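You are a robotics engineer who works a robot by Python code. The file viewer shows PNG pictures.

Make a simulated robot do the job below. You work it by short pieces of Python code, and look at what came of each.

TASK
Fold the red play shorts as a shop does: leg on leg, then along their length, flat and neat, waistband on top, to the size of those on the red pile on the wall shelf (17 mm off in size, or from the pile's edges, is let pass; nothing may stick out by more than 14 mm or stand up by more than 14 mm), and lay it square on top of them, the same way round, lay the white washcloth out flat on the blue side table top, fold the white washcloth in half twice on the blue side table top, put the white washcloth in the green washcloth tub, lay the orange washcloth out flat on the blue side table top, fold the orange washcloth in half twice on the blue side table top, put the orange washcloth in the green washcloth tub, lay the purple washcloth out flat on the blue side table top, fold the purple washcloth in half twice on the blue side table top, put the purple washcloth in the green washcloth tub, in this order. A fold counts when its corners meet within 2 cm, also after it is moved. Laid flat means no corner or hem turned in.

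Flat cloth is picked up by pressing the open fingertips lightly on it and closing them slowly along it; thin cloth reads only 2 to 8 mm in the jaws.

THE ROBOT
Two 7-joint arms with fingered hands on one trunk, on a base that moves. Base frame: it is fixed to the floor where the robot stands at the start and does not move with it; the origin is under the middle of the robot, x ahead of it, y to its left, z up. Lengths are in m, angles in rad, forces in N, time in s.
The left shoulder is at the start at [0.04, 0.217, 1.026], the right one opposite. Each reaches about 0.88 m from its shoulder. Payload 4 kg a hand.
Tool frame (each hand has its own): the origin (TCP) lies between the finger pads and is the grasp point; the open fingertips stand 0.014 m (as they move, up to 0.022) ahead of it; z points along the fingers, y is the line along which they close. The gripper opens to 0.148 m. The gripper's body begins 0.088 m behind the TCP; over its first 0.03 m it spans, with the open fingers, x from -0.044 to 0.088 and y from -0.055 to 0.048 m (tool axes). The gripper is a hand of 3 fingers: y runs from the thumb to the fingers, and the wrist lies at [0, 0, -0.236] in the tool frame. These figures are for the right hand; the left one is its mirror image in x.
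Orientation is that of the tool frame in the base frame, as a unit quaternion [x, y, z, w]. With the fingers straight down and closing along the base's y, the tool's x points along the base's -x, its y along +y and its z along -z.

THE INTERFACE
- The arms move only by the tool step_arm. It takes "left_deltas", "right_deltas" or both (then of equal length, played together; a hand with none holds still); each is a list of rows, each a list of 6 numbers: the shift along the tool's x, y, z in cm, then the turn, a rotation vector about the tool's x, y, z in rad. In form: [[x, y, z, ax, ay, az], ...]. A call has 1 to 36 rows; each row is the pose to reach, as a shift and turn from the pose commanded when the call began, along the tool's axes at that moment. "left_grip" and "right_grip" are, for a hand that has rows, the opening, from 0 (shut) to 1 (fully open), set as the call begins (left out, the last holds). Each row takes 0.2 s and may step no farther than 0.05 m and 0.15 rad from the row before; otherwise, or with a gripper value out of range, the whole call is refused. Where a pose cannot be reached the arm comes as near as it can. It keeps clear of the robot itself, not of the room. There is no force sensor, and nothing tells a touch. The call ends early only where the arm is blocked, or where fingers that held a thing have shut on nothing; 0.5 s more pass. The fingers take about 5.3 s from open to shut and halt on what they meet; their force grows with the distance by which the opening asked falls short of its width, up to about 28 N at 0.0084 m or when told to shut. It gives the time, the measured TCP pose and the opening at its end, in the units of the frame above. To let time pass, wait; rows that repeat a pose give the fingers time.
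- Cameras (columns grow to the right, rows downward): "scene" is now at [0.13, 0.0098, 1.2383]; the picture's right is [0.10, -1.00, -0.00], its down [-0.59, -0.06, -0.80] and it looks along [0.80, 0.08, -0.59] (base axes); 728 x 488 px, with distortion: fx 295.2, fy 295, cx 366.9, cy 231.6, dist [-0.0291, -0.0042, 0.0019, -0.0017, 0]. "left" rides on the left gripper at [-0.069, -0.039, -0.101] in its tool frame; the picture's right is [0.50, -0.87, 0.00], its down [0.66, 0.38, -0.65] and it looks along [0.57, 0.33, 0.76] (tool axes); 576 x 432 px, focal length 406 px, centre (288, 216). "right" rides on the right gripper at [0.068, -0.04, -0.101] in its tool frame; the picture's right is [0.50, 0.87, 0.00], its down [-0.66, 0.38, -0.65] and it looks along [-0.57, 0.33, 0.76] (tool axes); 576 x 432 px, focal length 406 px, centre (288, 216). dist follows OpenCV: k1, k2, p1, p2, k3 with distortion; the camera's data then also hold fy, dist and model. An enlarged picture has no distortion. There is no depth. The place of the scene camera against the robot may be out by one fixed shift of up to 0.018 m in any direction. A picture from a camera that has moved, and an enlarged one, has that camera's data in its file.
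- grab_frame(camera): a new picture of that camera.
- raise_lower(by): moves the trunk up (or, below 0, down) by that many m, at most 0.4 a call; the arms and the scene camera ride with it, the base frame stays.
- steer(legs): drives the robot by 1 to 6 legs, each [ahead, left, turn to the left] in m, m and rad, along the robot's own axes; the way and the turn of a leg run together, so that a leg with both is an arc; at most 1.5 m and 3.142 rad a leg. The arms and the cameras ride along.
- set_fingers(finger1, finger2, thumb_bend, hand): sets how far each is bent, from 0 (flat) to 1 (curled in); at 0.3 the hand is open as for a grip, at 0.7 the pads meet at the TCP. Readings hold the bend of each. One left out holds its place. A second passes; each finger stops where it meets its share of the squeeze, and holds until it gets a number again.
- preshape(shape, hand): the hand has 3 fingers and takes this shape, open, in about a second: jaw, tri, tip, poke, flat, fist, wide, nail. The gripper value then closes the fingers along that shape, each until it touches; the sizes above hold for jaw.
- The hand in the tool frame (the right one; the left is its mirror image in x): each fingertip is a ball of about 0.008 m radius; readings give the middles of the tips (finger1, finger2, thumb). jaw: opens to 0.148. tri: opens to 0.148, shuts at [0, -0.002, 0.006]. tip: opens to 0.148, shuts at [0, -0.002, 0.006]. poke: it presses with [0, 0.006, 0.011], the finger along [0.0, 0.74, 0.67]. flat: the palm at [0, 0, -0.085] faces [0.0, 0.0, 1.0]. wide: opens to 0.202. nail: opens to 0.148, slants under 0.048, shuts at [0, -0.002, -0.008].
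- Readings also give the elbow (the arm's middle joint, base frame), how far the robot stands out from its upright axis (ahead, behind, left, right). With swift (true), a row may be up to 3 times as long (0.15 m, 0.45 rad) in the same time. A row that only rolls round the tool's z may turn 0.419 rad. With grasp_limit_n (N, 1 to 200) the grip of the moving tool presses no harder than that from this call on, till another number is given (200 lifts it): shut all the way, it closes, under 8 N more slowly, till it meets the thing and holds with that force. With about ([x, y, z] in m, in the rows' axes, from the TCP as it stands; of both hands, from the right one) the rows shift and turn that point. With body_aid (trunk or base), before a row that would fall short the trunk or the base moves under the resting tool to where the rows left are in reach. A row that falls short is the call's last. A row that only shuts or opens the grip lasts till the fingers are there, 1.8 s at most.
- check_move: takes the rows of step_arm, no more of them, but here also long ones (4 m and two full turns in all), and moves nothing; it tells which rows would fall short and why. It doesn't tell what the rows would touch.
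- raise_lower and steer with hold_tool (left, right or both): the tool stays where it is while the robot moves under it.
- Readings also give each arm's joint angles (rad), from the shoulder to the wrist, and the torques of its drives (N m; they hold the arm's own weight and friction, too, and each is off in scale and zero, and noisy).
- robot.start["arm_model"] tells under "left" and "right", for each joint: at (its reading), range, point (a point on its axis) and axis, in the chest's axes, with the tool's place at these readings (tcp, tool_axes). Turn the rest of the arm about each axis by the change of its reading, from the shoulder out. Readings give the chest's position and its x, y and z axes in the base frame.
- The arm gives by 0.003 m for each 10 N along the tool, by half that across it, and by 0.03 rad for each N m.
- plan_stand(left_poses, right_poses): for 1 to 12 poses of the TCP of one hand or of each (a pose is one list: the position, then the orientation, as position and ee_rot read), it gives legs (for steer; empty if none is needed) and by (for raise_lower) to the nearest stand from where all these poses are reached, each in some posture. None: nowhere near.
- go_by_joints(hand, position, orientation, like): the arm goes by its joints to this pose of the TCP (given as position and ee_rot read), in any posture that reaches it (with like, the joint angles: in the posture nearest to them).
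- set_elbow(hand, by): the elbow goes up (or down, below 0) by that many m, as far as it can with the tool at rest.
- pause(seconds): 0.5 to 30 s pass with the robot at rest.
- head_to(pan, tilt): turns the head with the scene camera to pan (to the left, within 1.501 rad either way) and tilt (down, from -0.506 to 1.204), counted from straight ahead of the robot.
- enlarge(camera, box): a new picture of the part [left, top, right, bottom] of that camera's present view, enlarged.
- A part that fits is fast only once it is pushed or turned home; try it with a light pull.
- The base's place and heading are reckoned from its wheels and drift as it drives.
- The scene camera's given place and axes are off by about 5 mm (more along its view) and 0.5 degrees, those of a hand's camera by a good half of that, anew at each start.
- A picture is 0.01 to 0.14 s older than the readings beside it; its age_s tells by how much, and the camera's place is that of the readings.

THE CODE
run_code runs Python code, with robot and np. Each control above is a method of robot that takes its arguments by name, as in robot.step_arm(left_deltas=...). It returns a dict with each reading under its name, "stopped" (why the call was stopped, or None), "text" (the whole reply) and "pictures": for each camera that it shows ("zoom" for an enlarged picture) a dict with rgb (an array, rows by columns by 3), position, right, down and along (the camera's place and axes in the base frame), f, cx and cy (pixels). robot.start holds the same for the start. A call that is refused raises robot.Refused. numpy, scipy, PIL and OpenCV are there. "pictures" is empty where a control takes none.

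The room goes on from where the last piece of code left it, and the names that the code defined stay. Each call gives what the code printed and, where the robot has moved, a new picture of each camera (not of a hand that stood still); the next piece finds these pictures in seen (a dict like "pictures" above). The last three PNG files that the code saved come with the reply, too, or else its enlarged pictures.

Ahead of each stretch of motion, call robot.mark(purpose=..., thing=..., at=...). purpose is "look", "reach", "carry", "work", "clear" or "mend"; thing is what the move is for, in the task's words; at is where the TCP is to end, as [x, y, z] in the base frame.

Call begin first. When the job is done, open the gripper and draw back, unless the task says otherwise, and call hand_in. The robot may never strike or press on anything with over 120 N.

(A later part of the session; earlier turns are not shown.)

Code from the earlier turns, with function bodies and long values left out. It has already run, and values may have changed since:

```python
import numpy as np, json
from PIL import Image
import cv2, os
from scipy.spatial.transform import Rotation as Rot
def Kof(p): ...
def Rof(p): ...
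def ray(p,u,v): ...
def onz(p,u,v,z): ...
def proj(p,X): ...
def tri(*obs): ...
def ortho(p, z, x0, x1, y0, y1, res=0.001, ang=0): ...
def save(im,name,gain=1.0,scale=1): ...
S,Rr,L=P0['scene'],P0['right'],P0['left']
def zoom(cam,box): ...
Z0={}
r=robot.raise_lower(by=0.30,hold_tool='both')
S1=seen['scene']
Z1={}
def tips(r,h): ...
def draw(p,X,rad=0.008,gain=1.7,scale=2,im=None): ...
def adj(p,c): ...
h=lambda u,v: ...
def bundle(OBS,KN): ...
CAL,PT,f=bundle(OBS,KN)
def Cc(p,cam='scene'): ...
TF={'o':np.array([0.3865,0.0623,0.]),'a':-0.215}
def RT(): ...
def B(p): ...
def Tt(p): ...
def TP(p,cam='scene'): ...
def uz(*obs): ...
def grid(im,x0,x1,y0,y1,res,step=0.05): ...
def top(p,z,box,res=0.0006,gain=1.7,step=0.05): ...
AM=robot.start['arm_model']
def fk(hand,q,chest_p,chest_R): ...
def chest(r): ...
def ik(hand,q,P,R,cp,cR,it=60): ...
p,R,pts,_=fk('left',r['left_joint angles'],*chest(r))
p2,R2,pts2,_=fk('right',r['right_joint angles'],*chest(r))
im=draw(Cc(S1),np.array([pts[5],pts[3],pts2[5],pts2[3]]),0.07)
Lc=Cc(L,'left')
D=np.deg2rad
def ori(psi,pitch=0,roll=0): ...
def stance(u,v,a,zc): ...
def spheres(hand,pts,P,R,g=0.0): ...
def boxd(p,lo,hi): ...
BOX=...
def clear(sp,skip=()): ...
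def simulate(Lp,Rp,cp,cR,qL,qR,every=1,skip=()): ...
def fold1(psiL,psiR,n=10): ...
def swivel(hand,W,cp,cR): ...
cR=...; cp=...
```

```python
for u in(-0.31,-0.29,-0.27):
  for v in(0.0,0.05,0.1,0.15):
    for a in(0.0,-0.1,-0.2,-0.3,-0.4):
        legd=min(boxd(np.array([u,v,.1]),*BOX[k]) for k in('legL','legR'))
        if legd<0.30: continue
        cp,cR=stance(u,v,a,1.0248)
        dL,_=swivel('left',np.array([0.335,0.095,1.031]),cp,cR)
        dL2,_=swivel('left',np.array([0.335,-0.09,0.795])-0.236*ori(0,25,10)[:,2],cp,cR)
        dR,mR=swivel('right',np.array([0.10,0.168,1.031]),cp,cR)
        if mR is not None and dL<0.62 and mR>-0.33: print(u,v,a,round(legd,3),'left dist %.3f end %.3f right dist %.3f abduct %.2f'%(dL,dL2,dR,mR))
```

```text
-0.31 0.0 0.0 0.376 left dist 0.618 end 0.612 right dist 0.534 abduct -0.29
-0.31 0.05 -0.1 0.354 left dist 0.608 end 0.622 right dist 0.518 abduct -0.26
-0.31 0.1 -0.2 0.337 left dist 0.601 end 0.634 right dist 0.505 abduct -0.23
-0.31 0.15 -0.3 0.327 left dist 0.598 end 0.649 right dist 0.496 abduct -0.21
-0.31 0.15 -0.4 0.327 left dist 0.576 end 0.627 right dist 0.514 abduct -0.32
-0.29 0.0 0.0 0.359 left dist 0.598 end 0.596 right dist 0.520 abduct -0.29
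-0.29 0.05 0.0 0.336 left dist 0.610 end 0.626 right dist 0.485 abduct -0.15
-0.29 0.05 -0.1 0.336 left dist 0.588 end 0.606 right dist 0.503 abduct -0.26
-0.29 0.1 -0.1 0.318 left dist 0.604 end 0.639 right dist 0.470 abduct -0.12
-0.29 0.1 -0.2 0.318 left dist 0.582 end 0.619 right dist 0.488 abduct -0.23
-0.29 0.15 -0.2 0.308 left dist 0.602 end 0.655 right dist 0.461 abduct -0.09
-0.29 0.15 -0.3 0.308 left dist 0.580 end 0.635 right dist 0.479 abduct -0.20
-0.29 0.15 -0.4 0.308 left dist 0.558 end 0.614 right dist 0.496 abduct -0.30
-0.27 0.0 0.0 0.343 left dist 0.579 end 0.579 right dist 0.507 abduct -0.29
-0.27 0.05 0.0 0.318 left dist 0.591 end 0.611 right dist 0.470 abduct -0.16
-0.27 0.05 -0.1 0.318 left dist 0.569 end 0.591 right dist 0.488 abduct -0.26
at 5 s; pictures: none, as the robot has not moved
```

```python
def fold1b(psiL,psiR,n=10):
    Lp=[];Rp=[]
    for s in np.linspace(0,1,n+1):
        th=np.pi*s; up=np.sin(th)
        Rp.append(([0.10,0.161*np.cos(th),0.795+0.145*up],ori(psiR,25*min(1,s*3)*(1-0.5*max(0,2*s-1)),35*s)))
        Lp.append(([0.335,0.088*np.cos(th),0.795+0.07*up],ori(psiL,32*min(1,s*2.5),5*s)))
    return Lp,Rp
def clear(sp,skip=()):
    best=(9,'')
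    for i,(c,rad) in enumerate(sp):
        for n,(lo,hi) in BOX.items():
            if n in skip or (i in(16,17) and n in('top','low','legL','legR')): continue
            d=float(boxd(c,lo,hi)-rad)
            if d<best[0]: best=(round(d,3),n,i)
    return best
for st in((-0.29,0.13,-0.33),(-0.285,0.10,-0.27)):
  cp,cR=stance(*st,1.0248)
  for pl,pr in((-90,90),):
    Lp,Rp=fold1b(pl,pr)
    qL=np.array(robot.start['left_joint angles']);qR=np.array(robot.start['right_joint angles'])
    if pl==-90: qL[6]+=np.pi
    if pr==-90: qR[6]-=np.pi
    simulate(Lp,Rp,cp,cR,qL,qR); print()
```

```text
0  | l e0.000 q4 1.19 q6 1.83 q7 2.10 elb [0.18 0.32 1.04] (0.062, 'wall', 12) | r e0.000 q4 1.62 q6 2.02 q7 2.37 elb [ 0.04 -0.11  1.01] (0.075, 'top', 15) | arms 0.048 (3, 12)
1  | l e0.000 q4 1.35 q6 1.80 q7 2.25 elb [0.18 0.33 1.06] (0.058, 'shelf', 7) | r e0.000 q4 1.79 q6 2.02 q7 2.46 elb [ 0.04 -0.14  1.03] (0.119, 'top', 15) | arms 0.078 (7, 12)
2  | l e0.000 q4 1.47 q6 1.78 q7 2.39 elb [0.18 0.33 1.07] (0.046, 'shelf', 7) | r e0.000 q4 1.95 q6 2.01 q7 2.54 elb [ 0.03 -0.17  1.05] (0.148, 'shelf', 12) | arms 0.092 (18, 16)
3  | l e0.000 q4 1.55 q6 1.78 q7 2.51 elb [0.18 0.32 1.08] (0.039, 'shelf', 4) | r e0.000 q4 2.12 q6 2.00 q7 2.59 elb [ 0.02 -0.22  1.07] (0.171, 'shelf', 12) | arms 0.083 (18, 17)
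4  | l e0.000 q4 1.59 q6 1.79 q7 2.62 elb [0.18 0.3  1.09] (0.034, 'shelf', 4) | r e0.000 q4 2.20 q6 1.98 q7 2.56 elb [-0.01 -0.27  1.06] (0.176, 'shelf', 15) | arms 0.055 (12, 15)
5  | l e0.000 q4 1.50 q6 1.79 q7 2.60 elb [0.17 0.27 1.09] (0.035, 'shelf', 4) | r e0.000 q4 2.23 q6 1.92 q7 2.46 elb [-0.04 -0.32  1.04] (0.173, 'shelf', 15) | arms 0.056 (12, 15)
6  | l e0.000 q4 1.40 q6 1.79 q7 2.58 elb [0.17 0.24 1.09] (0.041, 'shelf', 4) | r e0.000 q4 2.20 q6 1.85 q7 2.32 elb [-0.08 -0.36  1.02] (0.169, 'shelf', 12) | arms 0.058 (12, 15)
7  | l e0.000 q4 1.30 q6 1.78 q7 2.57 elb [0.16 0.21 1.08] (0.052, 'shelf', 4) | r e0.000 q4 2.15 q6 1.78 q7 2.16 elb [-0.12 -0.39  0.99] (0.162, 'top', 18) | arms 0.066 (12, 15)
8  | l e0.000 q4 1.20 q6 1.76 q7 2.56 elb [0.16 0.19 1.07] (0.066, 'shelf', 4) | r e0.000 q4 2.08 q6 1.70 q7 2.00 elb [-0.16 -0.41  0.97] (0.13, 'top', 18) | arms 0.078 (12, 15)
9  | l e0.000 q4 1.14 q6 1.74 q7 2.55 elb [0.15 0.17 1.05] (0.071, 'top', 18) | r e0.000 q4 1.99 q6 1.62 q7 1.86 elb [-0.18 -0.42  0.94] (0.088, 'top', 18) | arms 0.091 (12, 15)
10  | l e0.000 q4 1.10 q6 1.71 q7 2.56 elb [0.15 0.16 1.04] (0.049, 'top', 18) | r e0.000 q4 1.91 q6 1.55 q7 1.75 elb [-0.19 -0.41  0.92] (0.042, 'top', 18) | arms 0.105 (12, 15)

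0  | l e0.000 q4 1.21 q6 1.83 q7 2.07 elb [0.18 0.32 1.04] (0.062, 'wall', 12) | r e0.000 q4 1.61 q6 2.03 q7 2.43 elb [ 0.06 -0.11  1.01] (0.075, 'top', 15) | arms 0.039 (3, 12)
1  | l e0.000 q4 1.38 q6 1.79 q7 2.22 elb [0.17 0.33 1.06] (0.058, 'shelf', 7) | r e0.000 q4 1.78 q6 2.03 q7 2.53 elb [ 0.06 -0.14  1.03] (0.119, 'top', 15) | arms 0.068 (2, 12)
2  | l e0.000 q4 1.50 q6 1.77 q7 2.36 elb [0.17 0.33 1.07] (0.047, 'shelf', 7) | r e0.000 q4 1.95 q6 2.04 q7 2.61 elb [ 0.06 -0.17  1.06] (0.148, 'shelf', 12) | arms 0.090 (7, 15)
3  | l e0.000 q4 1.58 q6 1.77 q7 2.49 elb [0.17 0.32 1.08] (0.042, 'shelf', 7) | r e0.000 q4 2.13 q6 2.04 q7 2.68 elb [ 0.05 -0.22  1.07] (0.15, 'shelf', 4) | arms 0.083 (18, 17)
4  | l e0.000 q4 1.63 q6 1.78 q7 2.61 elb [0.17 0.3  1.09] (0.038, 'shelf', 4) | r e0.000 q4 2.23 q6 2.02 q7 2.65 elb [ 0.03 -0.27  1.07] (0.17, 'shelf', 4) | arms 0.055 (12, 15)
5  | l e0.000 q4 1.55 q6 1.79 q7 2.59 elb [0.17 0.27 1.09] (0.037, 'shelf', 4) | r e0.000 q4 2.28 q6 1.97 q7 2.57 elb [-0.   -0.33  1.05] (0.173, 'shelf', 15) | arms 0.056 (12, 15)
6  | l e0.000 q4 1.46 q6 1.79 q7 2.58 elb [0.17 0.24 1.09] (0.042, 'shelf', 4) | r e0.000 q4 2.28 q6 1.89 q7 2.44 elb [-0.04 -0.38  1.02] (0.169, 'shelf', 12) | arms 0.058 (12, 15)
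7  | l e0.000 q4 1.36 q6 1.78 q7 2.57 elb [0.16 0.21 1.08] (0.051, 'shelf', 4) | r e0.000 q4 2.24 q6 1.80 q7 2.29 elb [-0.09 -0.41  0.99] (0.162, 'top', 18) | arms 0.066 (12, 15)
8  | l e0.000 q4 1.28 q6 1.76 q7 2.56 elb [0.16 0.19 1.07] (0.063, 'shelf', 4) | r e0.000 q4 2.19 q6 1.70 q7 2.14 elb [-0.13 -0.44  0.96] (0.13, 'top', 18) | arms 0.078 (12, 15)
9  | l e0.000 q4 1.22 q6 1.74 q7 2.57 elb [0.15 0.17 1.06] (0.071, 'top', 18) | r e0.000 q4 2.11 q6 1.60 q7 2.01 elb [-0.16 -0.44  0.94] (0.088, 'top', 18) | arms 0.091 (12, 15)
10  | l e0.000 q4 1.19 q6 1.72 q7 2.58 elb [0.15 0.16 1.04] (0.049, 'top', 18) | r e0.000 q4 2.03 q6 1.51 q7 1.89 elb [-0.18 -0.44  0.92] (0.042, 'top', 18) | arms 0.105 (12, 15)
at 5 s; pictures: none, as the robot has not moved
```

```python
from scipy.interpolate import PchipInterpolator, CubicSpline
from scipy.spatial.transform import RotationSpline, Slerp
ST={'r':r}; CMD={}
def meas(hd,r=None):
    r=r or ST['r']; return Tt(r[hd+'_position']),RT().T@Rot.from_quat(r[hd+'_ee_rot']).as_matrix()
def sync(hds=('left','right')):
    for hd in hds: CMD[hd]=(np.array(ST['r'][hd+'_position']),Rot.from_quat(ST['r'][hd+'_ee_rot']).as_matrix())
def cmd(hd): return Tt(CMD[hd][0]),RT().T@CMD[hd][1]
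def chestT(r=None):
    cp,cR=chest(r or ST['r']); return Tt(cp),RT().T@cR
def rob():
    x,y,a=ST['r']['robot x, y, heading']; return np.r_[Tt([x,y,0])[:2],a-TF['a']]
def tipsT(hd): return Tt(tips(ST['r'],hd))
def status(hds=('left','right')):
    r=ST['r']; sp={}
    for hd in hds:
        P,R=meas(hd); Pc,Rc=cmd(hd); _,_,pts,_=fk(hd,r[hd+'_joint angles'],*chestT()); sp[hd]=spheres(hd,pts,P,R)
        print(hd,'tcp',P,'err mm',np.round((P-Pc)*1000,1),'rot %.3f'%Rot.from_matrix(R@Rc.T).magnitude(),'gap',r[hd+'_finger_gap'],'bend',r[hd+'_bend'],'\n   q',r[hd+'_joint angles'],'elb',np.round(pts[3],3),clear(sp[hd]))
    if len(sp)==2: print('arms %.3f'%min(np.linalg.norm(a[0]-b[0])-a[1]-b[1] for a in sp['left'] for b in sp['right']),end=' ')
    print('t',r['time'],'chest z',r['chest position'][2],'robot',rob(),'stopped',r['stopped'])
def keep(r):
    ST['r']={**ST['r'],**r}; return r
def trunk(by,hold=None):
    r=keep(robot.raise_lower(by=float(by),**({'hold_tool':hold} if hold else {}))); sync(); return r
def drive(u,v,a,hold=None):
    u0,v0,a0=rob(); d=np.array([u-u0,v-v0]); da=a-a0
    # a leg is an arc: the chord is turned by half the turn
    am=a0+da/2; k=1 if abs(da)<1e-6 else (da/2)/np.sin(da/2)
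    leg=[float(k*(d[0]*np.cos(am)+d[1]*np.sin(am))),float(k*(-d[0]*np.sin(am)+d[1]*np.cos(am))),float(da)]
    r=keep(robot.steer(legs=[leg],**({'hold_tool':hold} if hold else {}))); sync(); return r
def mark(purpose,thing,at): robot.mark(purpose=purpose,thing=thing,at=[float(x) for x in B(at)])
def head(pan,tilt): return keep(robot.head_to(pan=float(pan),tilt=float(tilt)))
mark('reach','red play shorts',[0.10,0.165,0.80])
trunk(-0.24,'both'); trunk(-0.09)
status()
drive(-0.29,0.13,-0.33)
head(0.08,0.85)
status()
```

```text
left tcp [0.0936 0.1113 0.898 ] err mm [0. 0. 0.] rot 0.000 gap 0.1478 bend [0.3, 0.3, 0.3] 
   q [1.911, 0.559, -1.634, 1.658, -1.96, 2.044, -1.152] elb [-0.107  0.307  1.102] (0.092, 'shelf', 12)
right tcp [ 0.0804 -0.2246  0.8977] err mm [0. 0. 0.] rot 0.000 gap 0.1478 bend [0.3, 0.3, 0.3] 
   q [1.784, 0.705, -1.368, 2.016, -2.089, 2.264, 2.115] elb [ 0.049 -0.494  1.064] (0.105, 'shelf', 12)
arms 0.227 t 11.1 chest z 0.9943 robot [-0.363  -0.1444  0.22  ] stopped None
left tcp [0.2016 0.1119 0.8964] err mm [0. 0. 0.] rot 0.000 gap 0.1478 bend [0.3, 0.3, 0.3] 
   q [1.909, 0.56, -1.635, 1.66, -1.962, 2.042, -1.15] elb [0.098 0.372 1.101] (-0.007, 'shelf', 12)
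right tcp [ 0.0523 -0.19    0.8966] err mm [0. 0. 0.] rot 0.000 gap 0.1478 bend [0.3, 0.3, 0.3] 
   q [1.78, 0.705, -1.368, 2.016, -2.091, 2.262, 2.117] elb [-0.086 -0.423  1.063] (0.132, 'shelf', 12)
arms 0.227 t 19.4 chest z 0.9943 robot [-0.3169  0.0656 -0.199 ] stopped None
at 19 s; pictures: scene, right, left
```

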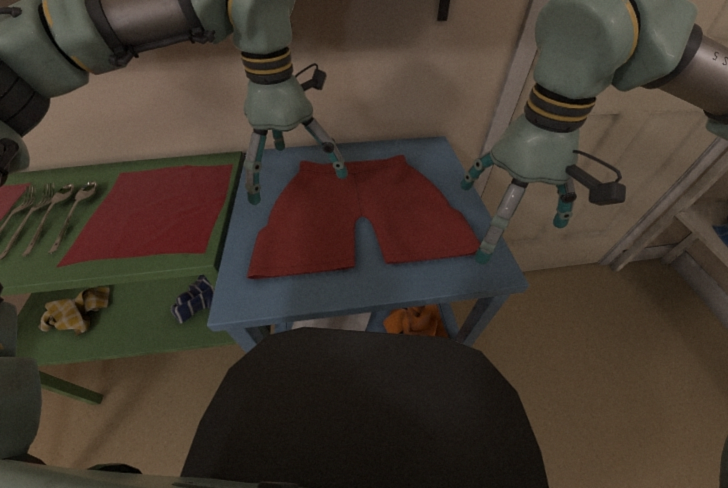

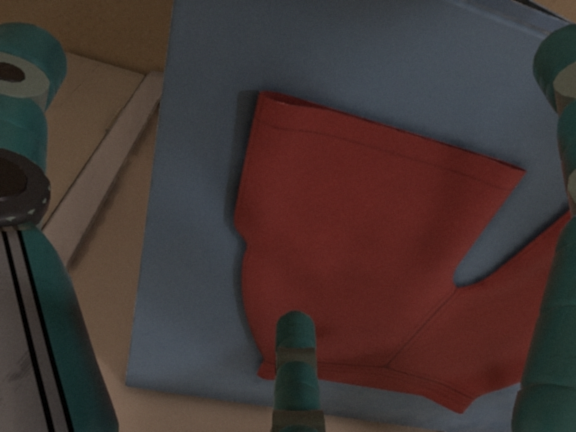

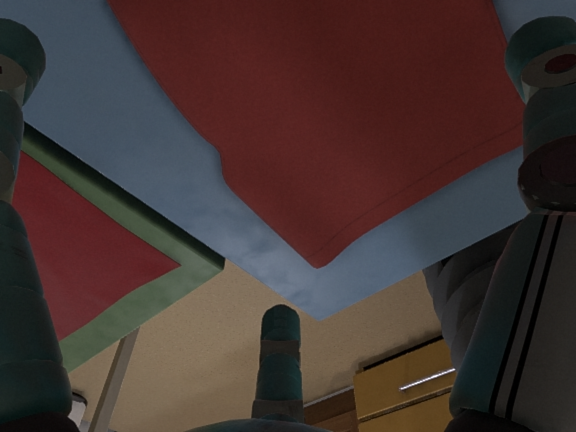

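```python
LOG=[]
def keep(r):
    LOG.append({k:v for k,v in r.items() if k!='pictures'})
    if r.get('stopped'): print('STOPPED:',r['stopped'])
    ST['r']={**ST['r'],**r}; return r
def check_drive(u,v,a,dz=0):
    u0,v0,a0=rob(); worst=(9,)
    for s in np.linspace(0,1,12):
        Rz=Rot.from_euler('z',(a-a0)*s).as_matrix(); o0=np.array([u0,v0,0]); o=o0+s*np.array([u-u0,v-v0,0])+[0,0,dz*s]
        for hd in('left','right'):
            P,R=meas(hd); _,_,pts,_=fk(hd,ST['r'][hd+'_joint angles'],*chestT())
            c=clear([(Rz@(c-o0)+o,rad) for c,rad in spheres(hd,pts,P,R)])
            if c[0]<worst[0]: worst=(*c,hd,round(s,2))
    return worst
trunk(-0.05)
c=check_drive(-0.29,0.13,-0.33); print(c)
if c[0]>0.02:
    r=drive(-0.29,0.13,-0.33); print(r['text'][:300])
status()
```

```text
(0.028, 'shelf', 12, 'left', np.float64(1.0))
time: 22.2
left_position: [0.6338, 0.1176, 0.8455]
left_ee_rot: [0.272, 0.962, 0.0, -0.001]
left_finger_gap: 0.1478
left_shape: jaw
left_bend: [0.3, 0.3, 0.3]
left_fingertips: [[-0.0707, 0.0408, 0.0068], [0.0709, 0.0403, 0.0063], [-0.0008, -0.0824, 0.0051]]
left_joint angles: [1.904, 0.562, -1.632, 
left tcp [0.2298 0.1068 0.8455] err mm [0. 0. 0.] rot 0.000 gap 0.1478 bend [0.3, 0.3, 0.3] 
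   q [1.904, 0.562, -1.632, 1.663, -1.965, 2.042, -1.148] elb [0.162 0.379 1.05 ] (0.029, 'shelf', 12)
right tcp [ 0.0428 -0.1732  0.846 ] err mm [0. 0. 0.] rot 0.000 gap 0.1478 bend [0.3, 0.3, 0.3] 
   q [1.775, 0.705, -1.363, 2.018, -2.098, 2.265, 2.115] elb [-0.125 -0.386  1.012] (0.126, 'top', 15)
arms 0.227 t 22.2 chest z 0.9449 robot [-0.2929  0.1256 -0.335 ] stopped None
at 22 s; pictures: scene, right, left
```

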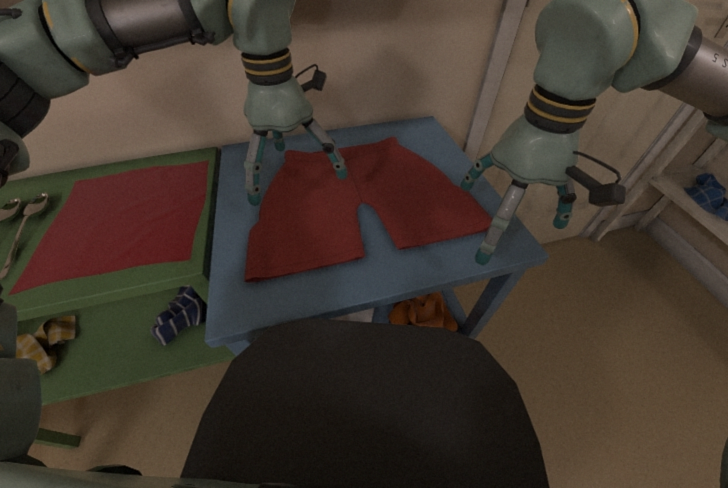

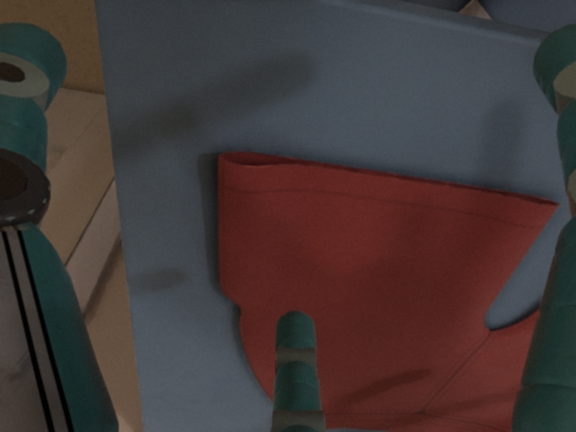

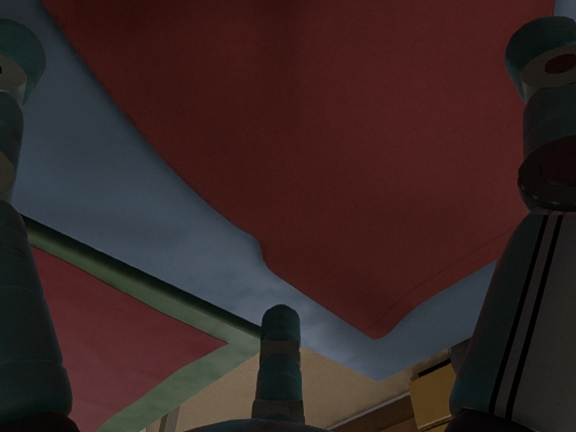

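```python
def outline(im,p,pts,scale=1,col=(0,255,0),closed=True):
    pts=np.array(pts,float); 
    if closed: pts=np.vstack([pts,pts[:1]])
    for a,b in zip(pts[:-1],pts[1:]):
        X=np.linspace(a,b,30); ok=((X-p['position'])@p['along'])>0.02; uv=(proj(p,X)+.5)*scale-.5
        for i in range(0,29,2):
            if ok[i] and ok[i+1] and np.abs(uv[i:i+2]).max()<5000: cv2.line(im,tuple(int(round(c)) for c in uv[i]),tuple(int(round(c)) for c in uv[i+1]),col,1,cv2.LINE_AA)
    return im
def big(p,gain=1.8,scale=2):
    im=np.clip(p['rgb'].astype(float)*gain,0,255).astype(np.uint8); return cv2.resize(im,None,fx=scale,fy=scale,interpolation=cv2.INTER_CUBIC)
ZT=0.780
TAB=lambda:[[0,0.253,ZT],[0.45,0.253,ZT],[0.45,-0.253,ZT],[0,-0.253,ZT]]
def zoomT(pts,margin=12,cam='scene'):
    p=TP(robot.grab_frame(camera=cam)['pictures'][cam],cam) ; uv=proj(p,pts); lo=uv.min(0)-margin; hi=uv.max(0)+margin
    H,W=p['rgb'].shape[:2]; box=[max(0,lo[0]),max(0,lo[1]),min(W,hi[0]),min(H,hi[1])]
    return zoom(cam,box)
Z2=zoomT(TAB()); S2=dict(seen)
p=TP(Z2); im=outline(big(p),p,TAB(),2)
im=draw(p,np.vstack([tipsT('left'),tipsT('right')]),im=im); im=draw(p,Tt(np.array(list(PT.values()))),0.002,im=im)
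Image.fromarray(im).save('a.png')
for hd,n in(('left','b.png'),('right','c.png')):
    p=TP(seen[hd],hd); im=outline(big(p,2.2),p,TAB(),2); im=draw(p,Tt(np.array(list(PT.values()))),0.002,im=im); Image.fromarray(im).save(n)
```

```text
at 22 s; pictures: a.png, b.png, c.png
```

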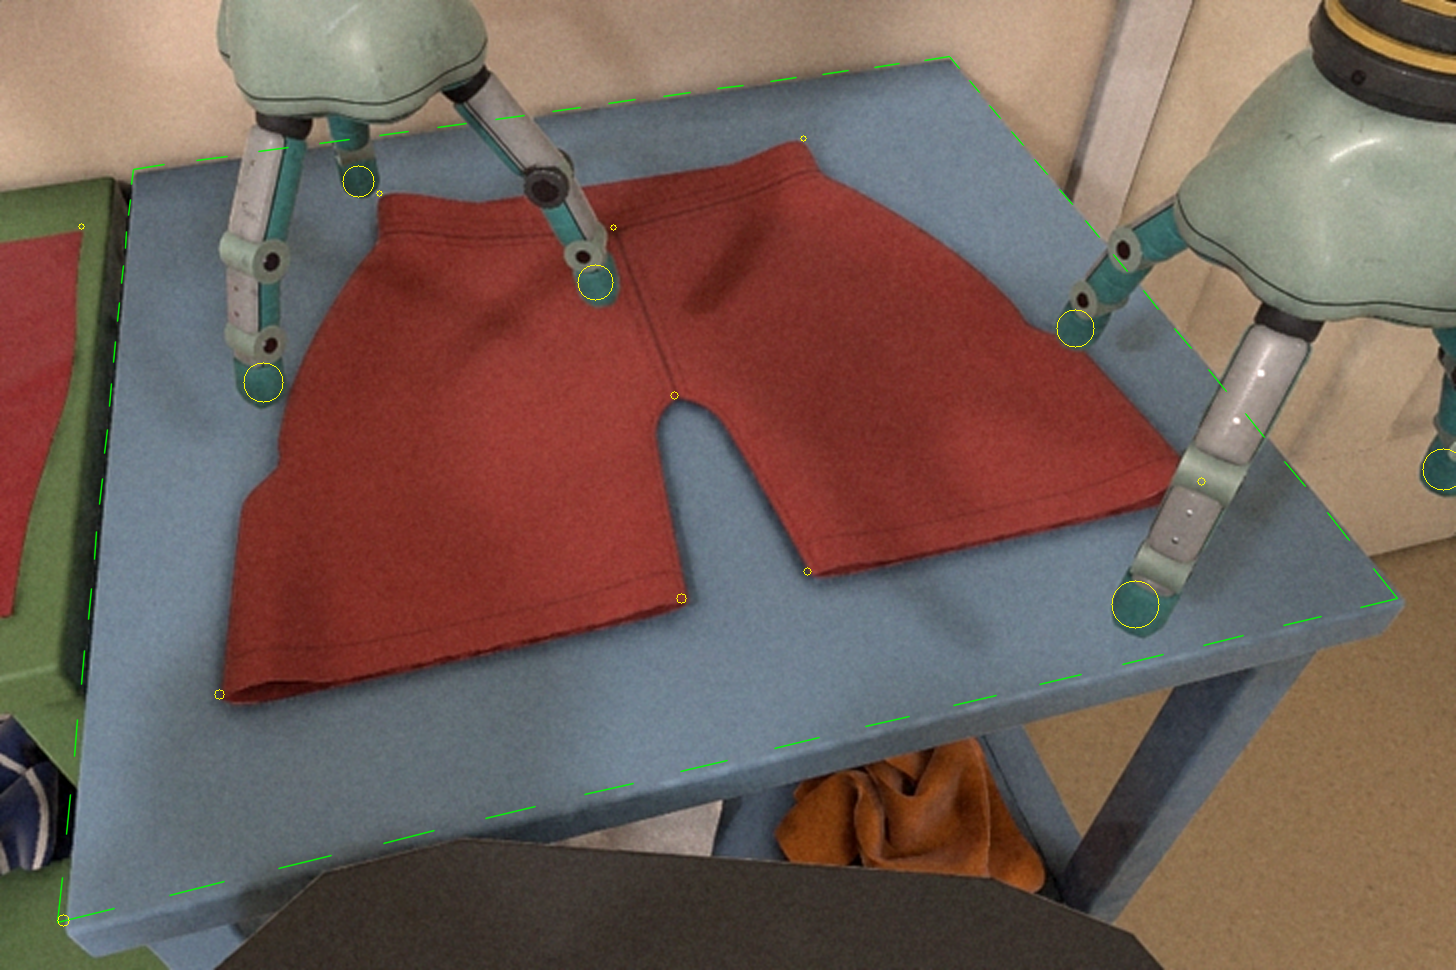

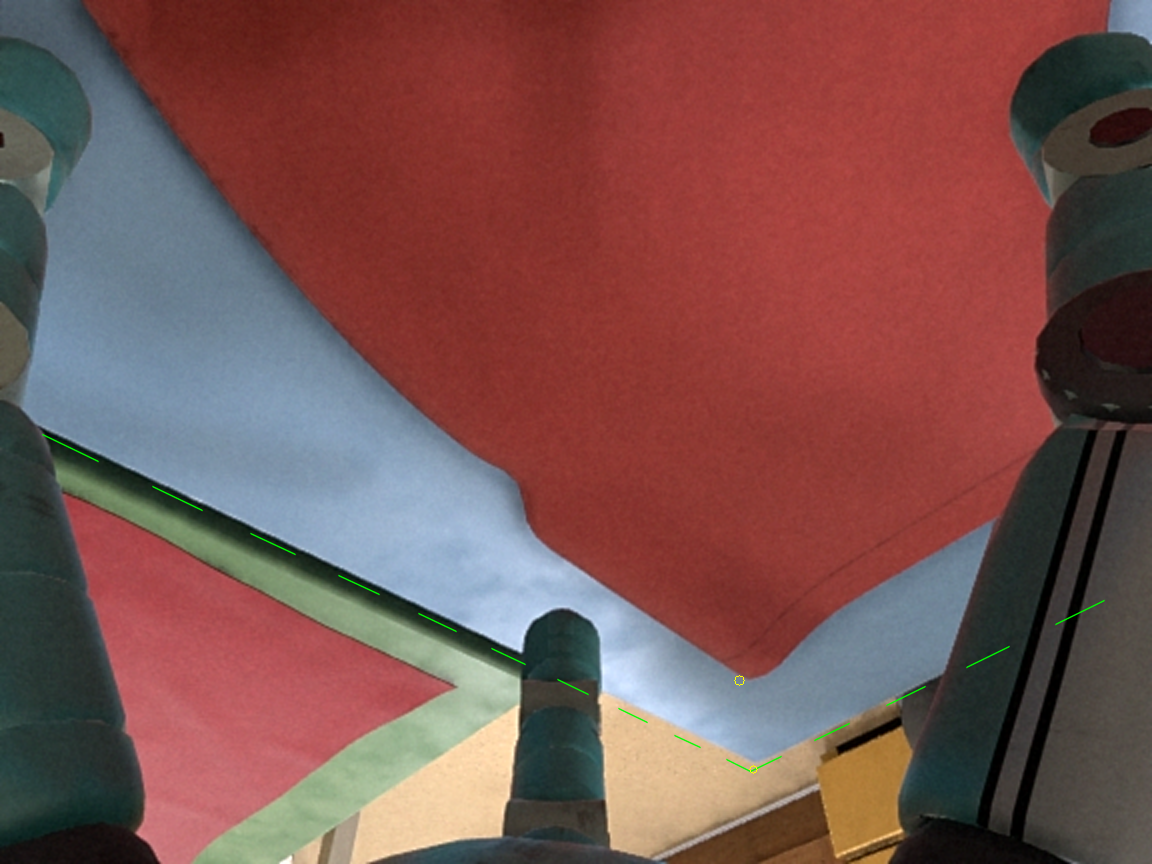

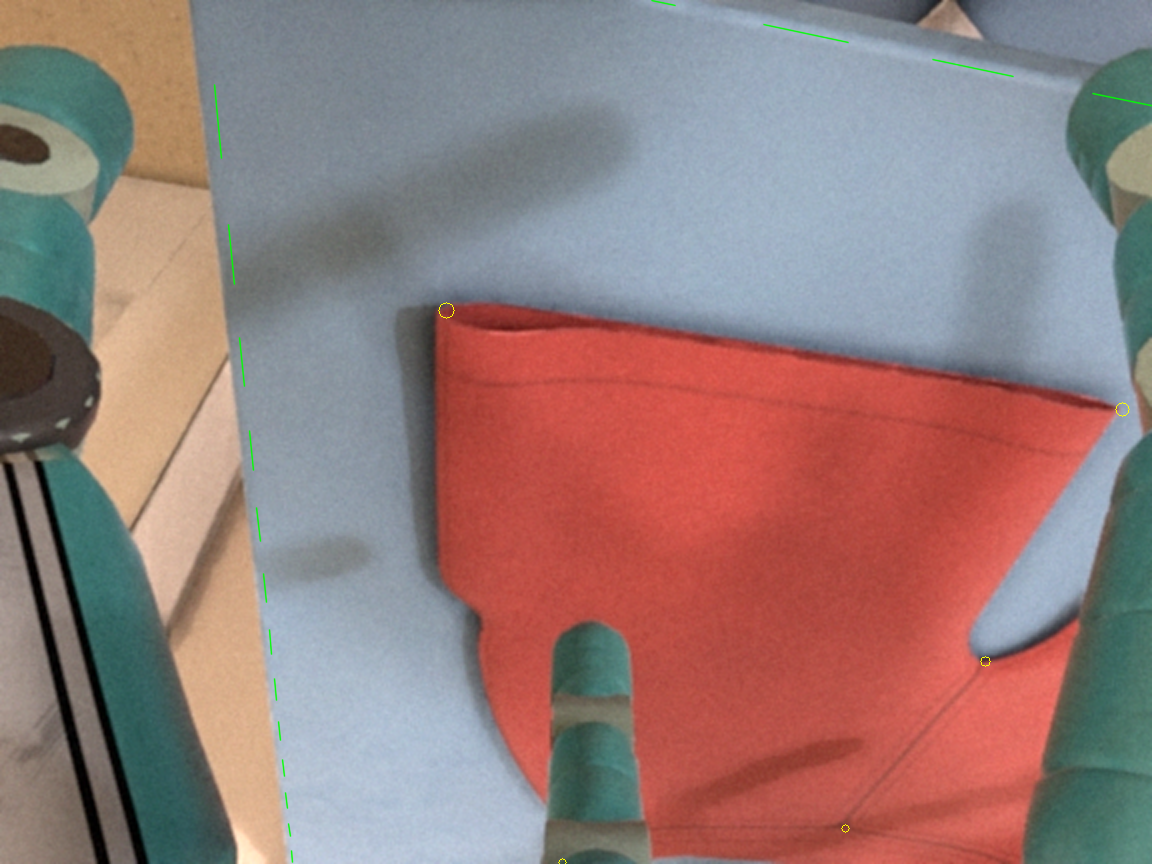

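```python
PTT={k:Tt(v) for k,v in PT.items()}
TF['o']=TF['o']+RT()@np.array([-0.001,-0.002,0])
def spline(hd,wps,n,ease=True,start=None,knots=None):
    """wps: list of (P,R) in table frame, after the present commanded pose. returns n poses"""
    w=[start or cmd(hd)]+[(np.array(p,float),R) for p,R in wps]
    P=np.array([x[0] for x in w]); Rs=Rot.from_matrix([x[1] for x in w])
    if knots is None:
        d=[max(np.linalg.norm(P[i+1]-P[i]),0.25*(Rs[i+1]*Rs[i].inv()).magnitude(),1e-4) for i in range(len(w)-1)]
        k=np.r_[0,np.cumsum(d)]; k/=k[-1]
    else: k=np.r_[0,knots]
    t=np.arange(1,n+1)/n
    if ease:
        a=min(0.25,2.0/n); vv=1/(1-a)
        t=np.where(t<a,vv*t*t/(2*a),np.where(t>1-a,1-vv*(1-t)**2/(2*a),vv*(t-a/2)))
    t=np.clip(t,0,1)
    Pi=PchipInterpolator(k,P)(t) if len(w)>2 else P[0]+np.outer(t,P[1]-P[0])
    Ri=Slerp(k,Rs)(t).as_matrix()
    return list(zip(Pi,Ri))
def rows(hd,seq):
    P0,R0=cmd(hd); return [[*(100*R0.T@(np.array(P)-P0)).tolist(),*Rot.from_matrix(R0.T@R).as_rotvec().tolist()] for P,R in seq]
def steps(hd,seq):
    s=[cmd(hd)]+list(seq)
    return round(max(np.linalg.norm(np.array(a[0])-b[0]) for a,b in zip(s[:-1],s[1:])),4),round(max(Rot.from_matrix(a[1].T@b[1]).magnitude() for a,b in zip(s[:-1],s[1:])),3)
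def play(L=None,R=None,gl=None,gr=None,**kw):
    seqs={k:list(v) for k,v in(('left',L),('right',R)) if v}; n=max(len(v) for v in seqs.values())
    for v in seqs.values(): v+= [v[-1]]*(n-len(v))
    g={'left':gl,'right':gr}
    for i in range(0,n,36):
        a=dict(kw)
        for hd,v in seqs.items():
            a[hd+'_deltas']=rows(hd,v[i:i+36])
            if i==0 and g[hd] is not None: a[hd+'_grip']=float(np.clip(g[hd]/0.148,0,1))
        r=keep(robot.step_arm(**a))
        for hd,v in seqs.items():
            P,Rm=v[i:i+36][-1]; CMD[hd]=(B(P),RT()@Rm)
        if r['stopped']: print(r['text'][:600]); sync(list(seqs)); return r
    return r
def dry(L=None,R=None,every=4,skip=(),real=True):
    for hd,s in(('left',L),('right',R)):
        if s: print(hd,'rows',len(s),'max step',steps(hd,s))
    simulate(L or [cmd('left')],R or [cmd('right')],*chestT(),ST['r']['left_joint angles'],ST['r']['right_joint angles'],every,skip)
    if real:
        n=max(len(L or []),len(R or [])); idx=np.unique(np.linspace(0,n-1,min(n,36)).round().astype(int))
        a={hd+'_deltas':rows(hd,[s[min(i,len(s)-1)] for i in idx]) for hd,s in(('left',L),('right',R)) if s}
        try: print(robot.check_move(**a)['text'][:700])
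        except Exception as e: print('check',e)
Lp=spline('left',[([0.27,0.103,0.84],ori(165)),([0.329,0.100,0.822],ori(260))],28,knots=[0.5,1])
Rp=spline('right',[([0.075,0.03,0.845],ori(82)),([0.102,0.178,0.822],ori(90))],28,knots=[0.55,1])
dry(Lp,Rp)
```

```text
left rows 28 max step (np.float64(0.0055), 0.128)
right rows 28 max step (np.float64(0.0148), 0.014)
0  | l e0.000 q4 1.64 q6 2.04 q7 -1.13 elb [0.16 0.38 1.05] (0.032, 'shelf', 12) | r e0.000 q4 2.00 q6 2.26 q7 2.11 elb [-0.12 -0.38  1.01] (0.126, 'top', 15) | arms 0.224 (12, 12)
4  | l e0.000 q4 1.60 q6 2.09 q7 -0.71 elb [0.17 0.37 1.04] (0.032, 'shelf', 12) | r e0.000 q4 2.00 q6 2.26 q7 2.21 elb [-0.08 -0.35  1.01] (0.126, 'top', 15) | arms 0.179 (12, 12)
8  | l e0.000 q4 1.55 q6 2.14 q7 -0.26 elb [0.17 0.37 1.03] (0.034, 'shelf', 12) | r e0.000 q4 1.97 q6 2.25 q7 2.28 elb [-0.04 -0.31  1.01] (0.126, 'top', 15) | arms 0.140 (12, 12)
12  | l e0.000 q4 1.49 q6 2.19 q7 0.17 elb [0.17 0.36 1.02] (0.037, 'shelf', 12) | r e0.000 q4 1.90 q6 2.24 q7 2.32 elb [-0.01 -0.26  1.01] (0.125, 'top', 15) | arms 0.112 (12, 12)
16  | l e0.000 q4 1.42 q6 2.24 q7 0.60 elb [0.18 0.35 1.01] (0.04, 'shelf', 12) | r e0.000 q4 1.81 q6 2.22 q7 2.33 elb [ 0.01 -0.21  1.02] (0.122, 'shelf', 12) | arms 0.099 (12, 12)
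20  | l e0.000 q4 1.33 q6 2.30 q7 1.01 elb [0.18 0.34 1.  ] (0.045, 'shelf', 12) | r e0.000 q4 1.70 q6 2.20 q7 2.32 elb [ 0.03 -0.16  1.02] (0.117, 'shelf', 12) | arms 0.093 (9, 12)
24  | l e0.000 q4 1.23 q6 2.34 q7 1.41 elb [0.18 0.33 0.99] (0.052, 'shelf', 12) | r e0.000 q4 1.57 q6 2.16 q7 2.28 elb [ 0.03 -0.11  1.01] (0.108, 'top', 15) | arms 0.059 (7, 12)
27  | l e0.000 q4 1.18 q6 2.37 q7 1.61 elb [0.18 0.32 0.98] (0.055, 'shelf', 12) | r e0.000 q4 1.49 q6 2.14 q7 2.26 elb [ 0.03 -0.09  1.01] (0.102, 'top', 15) | arms 0.042 (3, 15)
left hand would fall short: row 26, 27, 28 (row 26: joint 7 at its end (1 is at the shoulder); short by 0.002 m and 1.518 rad; another posture of the arm reaches the last pose; with body_aid the robot looks for a place from which the rows are in reach)
left fingertips at the last pose, as now bent (base frame): [[0.645, 0.077, 0.817], [0.777, 0.023, 0.818], [0.758, 0.164, 0.818]]
right fingertips at the last pose, as now bent (base frame): [[0.461, 0.268, 0.817], [0.6, 0.238, 0.817], [0.504, 0.133, 0.817]]
at 22 s; pictures: scene
```

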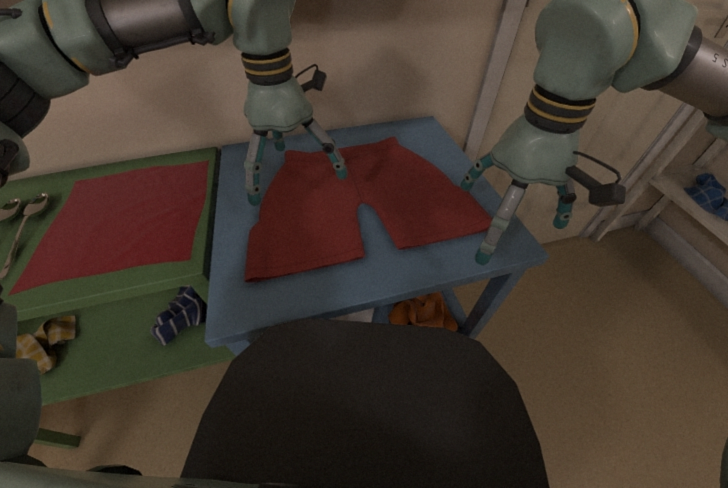

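```python
Lp=spline('left',[([0.27,0.103,0.84],ori(160)),([0.330,0.096,0.824],ori(247))],26,knots=[0.5,1])
Rp=spline('right',[([0.075,0.03,0.845],ori(82)),([0.102,0.179,0.824],ori(90))],26,knots=[0.55,1])
dry(Lp,Rp,every=30)
mark('reach','red play shorts',[0.102,0.179,0.805])
r=play(Lp,Rp,0.04,0.04); status(); print(tipsT('left'),tipsT('right'),r['left_fingertips'])
```

```text
left rows 26 max step (np.float64(0.006), 0.13)
right rows 26 max step (np.float64(0.016), 0.015)
0  | l e0.000 q4 1.64 q6 2.04 q7 -1.13 elb [0.16 0.38 1.05] (0.032, 'shelf', 12) | r e0.000 q4 2.00 q6 2.26 q7 2.11 elb [-0.12 -0.38  1.01] (0.126, 'top', 15) | arms 0.224 (12, 12)
25  | l e0.000 q4 1.16 q6 2.33 q7 1.40 elb [0.18 0.32 0.99] (0.053, 'shelf', 12) | r e0.000 q4 1.49 q6 2.15 q7 2.26 elb [ 0.03 -0.09  1.01] (0.104, 'top', 15) | arms 0.039 (3, 15)
every row is in reach
left fingertips at the last pose, as now bent (base frame): [[0.645, 0.092, 0.819], [0.761, 0.01, 0.82], [0.774, 0.151, 0.82]]
right fingertips at the last pose, as now bent (base frame): [[0.461, 0.269, 0.819], [0.6, 0.239, 0.819], [0.504, 0.134, 0.819]]
left tcp [0.3298 0.0961 0.824 ] err mm [-0.2  0.1  0. ] rot 0.004 gap 0.0394 bend [0.59, 0.59, 0.59] 
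   q [1.693, 0.424, -1.389, 1.196, -2.4, 2.299, 1.449] elb [0.18  0.327 0.992] (0.049, 'shelf', 12)
right tcp [0.1009 0.1787 0.825 ] err mm [-1.1 -0.3  1. ] rot 0.010 gap 0.0392 bend [0.59, 0.59, 0.59] 
   q [1.765, -0.246, -1.388, 1.51, -2.135, 2.133, 2.288] elb [ 0.033 -0.087  1.018] (0.105, 'top', 15)
arms 0.045 t 28.6 chest z 0.9449 robot [-0.2918  0.1276 -0.335 ] stopped None
[[0.3023 0.0927 0.8181]
 [0.3464 0.0735 0.8182]
 [0.3411 0.1223 0.818 ]] [[0.0768 0.1931 0.8182]
 [0.1252 0.1922 0.818 ]
 [0.1012 0.1511 0.8196]] [[-0.024, 0.0139, 0.0058], [0.0241, 0.0143, 0.0059], [0.0002, -0.0285, 0.006]]
at 29 s; pictures: scene, right, left
```

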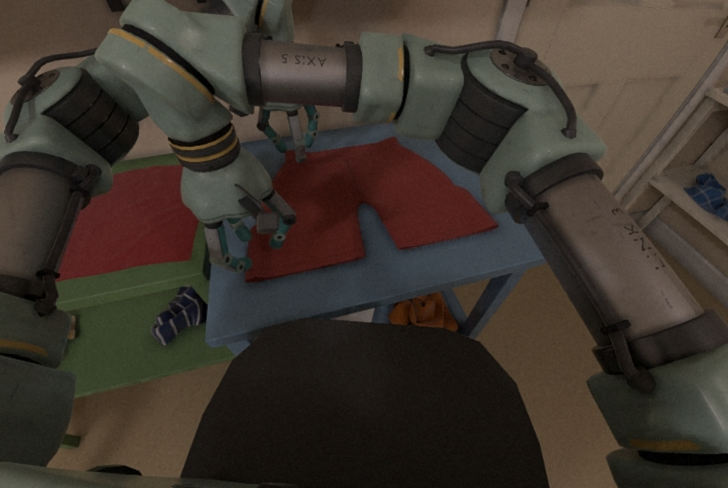

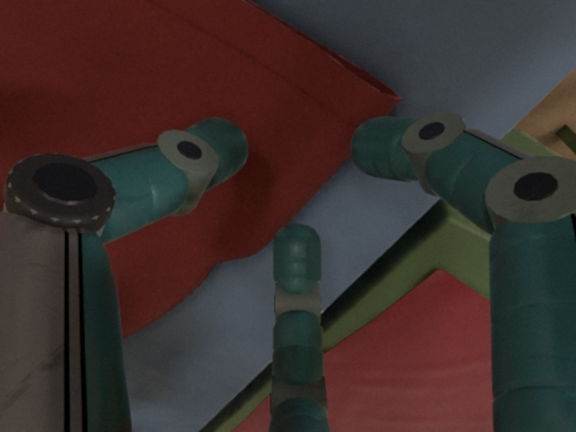

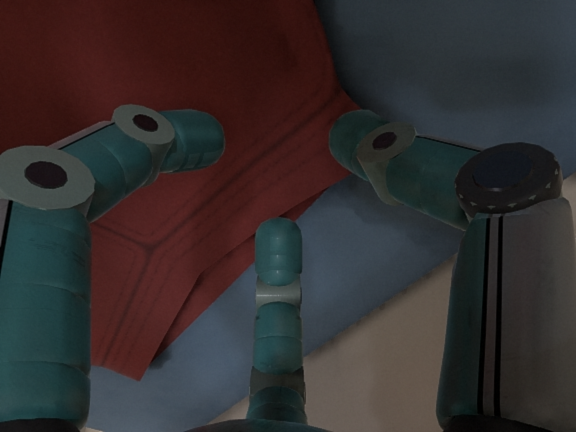

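```python
def landing(hd,z,name,extra=None,pic=None):
    p=TP(pic or seen[hd],hd); T=tipsT(hd); X=T.copy(); X[:,2]=z
    im=big(p,2.6); im=draw(p,X,0.002,im=im); im=draw(p,T,0.008,im=im)
    if extra is not None: im=outline(im,p,extra,2)
    Image.fromarray(im).save(name)
landing('left',0.787,'a.png'); landing('right',0.787,'b.png')
print(tri((TP(seen['right'],'right'),400,99),(TP(seen['scene']),246,279)))
print(tri((TP(seen['left'],'left'),148,249),(TP(Z2),*h(618,228))), PTT['seam'])
```

```text
(array([0.0659, 0.1978, 0.7967]), [0.0015, 0.0015])
(array([ 0.319 , -0.0013,  0.7822]), [0.001, 0.001]) [ 0.3144 -0.0007  0.7866]
at 29 s; pictures: a.png, b.png
```

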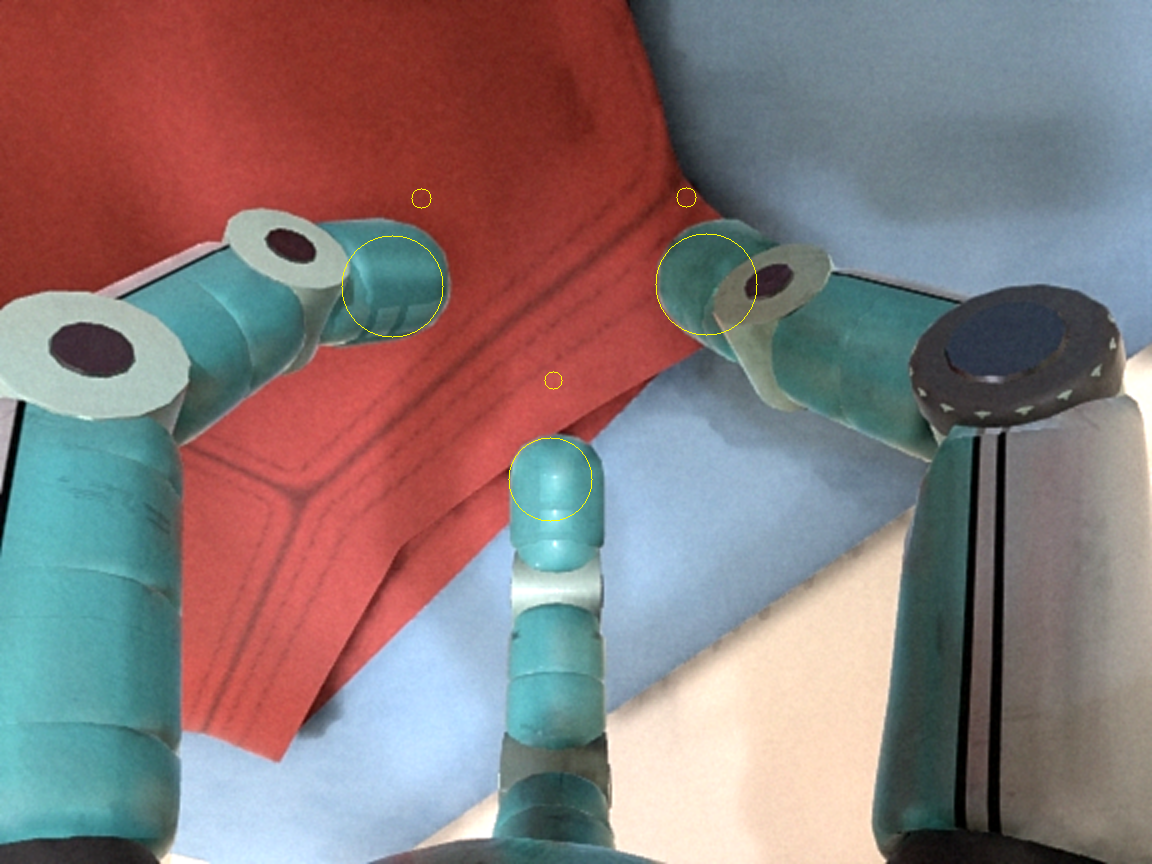

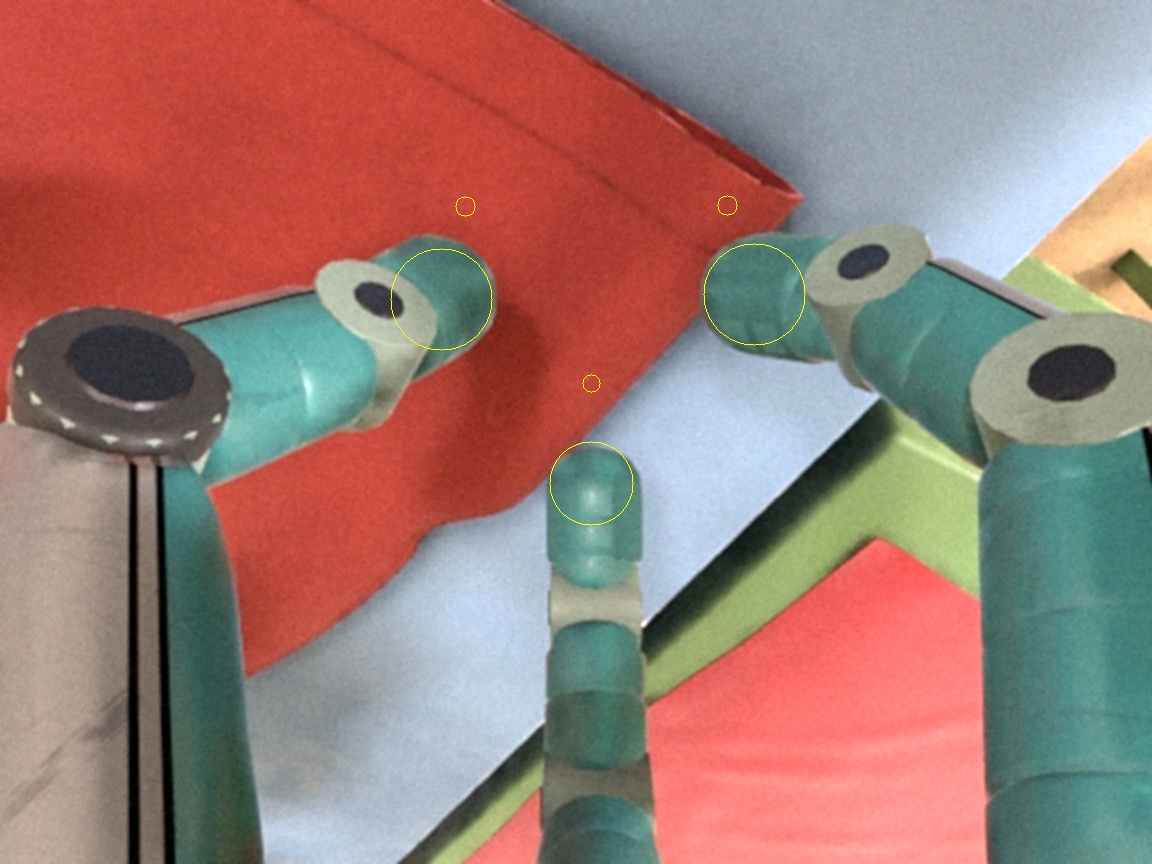

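```python
def shifted(hd,d,n,R=None):
    P,R0=cmd(hd); return spline(hd,[(P+np.array(d,float),R0 if R is None else R)],n,ease=n>3)
def toz(hd,z,n): return shifted(hd,[0,0,z-cmd(hd)[0][2]],n)
def touch(hds=('left','right')):
    for hd in hds:
        P,R=meas(hd); Pc,Rc=cmd(hd)
        print(' ',hd,'zc %.4f'%Pc[2],'err',np.round((P-Pc)*1000,1),'rot',np.round(Rot.from_matrix(R@Rc.T).as_rotvec(),3),'tips z',np.round(tipsT(hd)[:,2],4),'gap',ST['r'][hd+'_finger_gap'],'tq',ST['r'][hd+'_joint torques'][:5])
touch()
play(toz('left',0.802,4),toz('right',0.802,4)); touch()
play(toz('left',0.799,1),toz('right',0.799,1)); touch()
play(toz('left',0.797,1),toz('right',0.797,1)); touch()
```

```text
left zc 0.8240 err [-0.2  0.1  0. ] rot [-0.    -0.004  0.001] tips z [0.8181 0.8182 0.818 ] gap 0.0394 tq [20.39, -0.55, 6.31, -0.37, 0.06]
  right zc 0.8240 err [-1.1 -0.3  1. ] rot [-0.008 -0.003 -0.005] tips z [0.8182 0.818  0.8196] gap 0.0392 tq [19.34, 1.71, 9.1, -0.81, 0.32]
  left zc 0.8020 err [0.2 0.  0.2] rot [-0.    -0.004  0.001] tips z [0.7963 0.7964 0.7962] gap 0.0394 tq [20.29, -0.17, 6.63, -0.02, 0.03]
  right zc 0.8020 err [-1.  -0.3  0.4] rot [-0.008 -0.003 -0.003] tips z [0.7956 0.7954 0.797 ] gap 0.0392 tq [18.61, 0.81, 8.75, -1.36, 0.14]
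  left zc 0.7990 err [-0.4  0.9  1. ] rot [-0.    -0.004  0.001] tips z [0.7941 0.7942 0.794 ] gap 0.0394 tq [20.99, -0.26, 6.02, 0.02, 0.14]
  right zc 0.7990 err [-1.  -0.4  1.1] rot [-0.008 -0.003 -0.003] tips z [0.7933 0.7931 0.7947] gap 0.0392 tq [19.22, 1.38, 9.08, -0.73, 0.17]
  left zc 0.7970 err [-0.7  0.5  1.4] rot [-0.    -0.004  0.001] tips z [0.7925 0.7926 0.7924] gap 0.0394 tq [20.02, -0.35, 6.25, -0.11, 0.12]
  right zc 0.7970 err [-1.9 -0.4  0.8] rot [-0.008 -0.003 -0.003] tips z [0.791  0.7908 0.7924] gap 0.0392 tq [18.85, 1.62, 8.24, -0.21, 0.25]
at 32 s; pictures: scene, right, left
```

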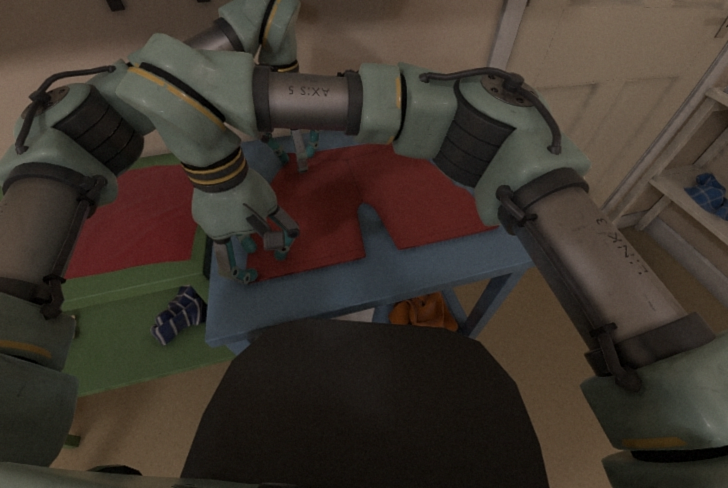

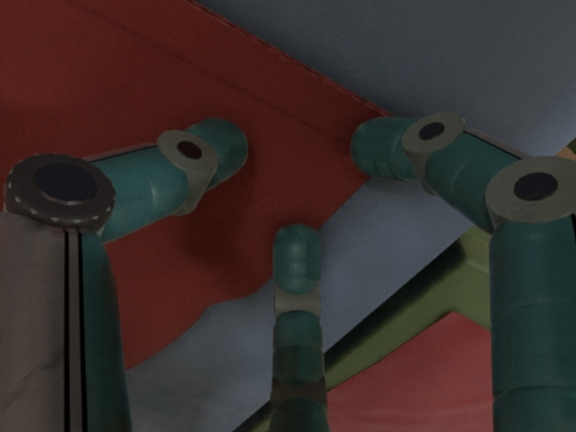

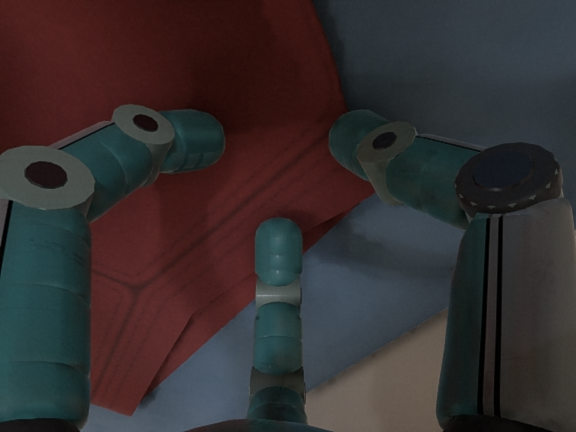

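```python
def fz(hd,tq0):
    r=ST['r']; p,R,pts,axs=fk(hd,r[hd+'_joint angles'],*chestT()); Jz=np.cross(axs,p-pts)[:4,2]
    d=np.array(r[hd+'_joint torques'][:4])-tq0[:4]; return float(-(Jz@d)/(Jz@Jz))
TQ={'left':np.array([20.4,-0.3,6.3,-0.1]),'right':np.array([18.9,1.3,8.8,-0.8])}
act=['left','right']
for k in range(4):
    play(*(shifted(hd,[0,0,-0.002],1) if hd in act else None for hd in('left','right'))); touch()
    F={hd:fz(hd,TQ[hd]) for hd in act}; print(F)
    act=[hd for hd in act if F[hd]<2.5]
    if not act: break
```

```text
left zc 0.7950 err [-1.4  0.5  2.5] rot [-0.    -0.004  0.001] tips z [0.7916 0.7917 0.7915] gap 0.0394 tq [19.08, -1.13, 6.14, -0.33, 0.19]
  right zc 0.7950 err [-1.9 -0.2  1.4] rot [-0.008 -0.003 -0.005] tips z [0.7896 0.7894 0.791 ] gap 0.0394 tq [17.52, 1.13, 7.98, -0.56, 0.18]
{'left': 2.0361619147296555, 'right': 3.6342896991709335}
  left zc 0.7930 err [-1.1  0.1  3.8] rot [-0.    -0.004  0.001] tips z [0.7909 0.791  0.7908] gap 0.0396 tq [18.02, -1.43, 5.56, -0.16, 0.14]
  right zc 0.7950 err [-1.8 -0.2  1.4] rot [-0.006 -0.003 -0.005] tips z [0.7897 0.7894 0.7907] gap 0.0396 tq [18.27, 0.73, 7.7, -0.26, 0.07]
{'left': 3.9831924425865726}
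at 33 s; pictures: scene
```

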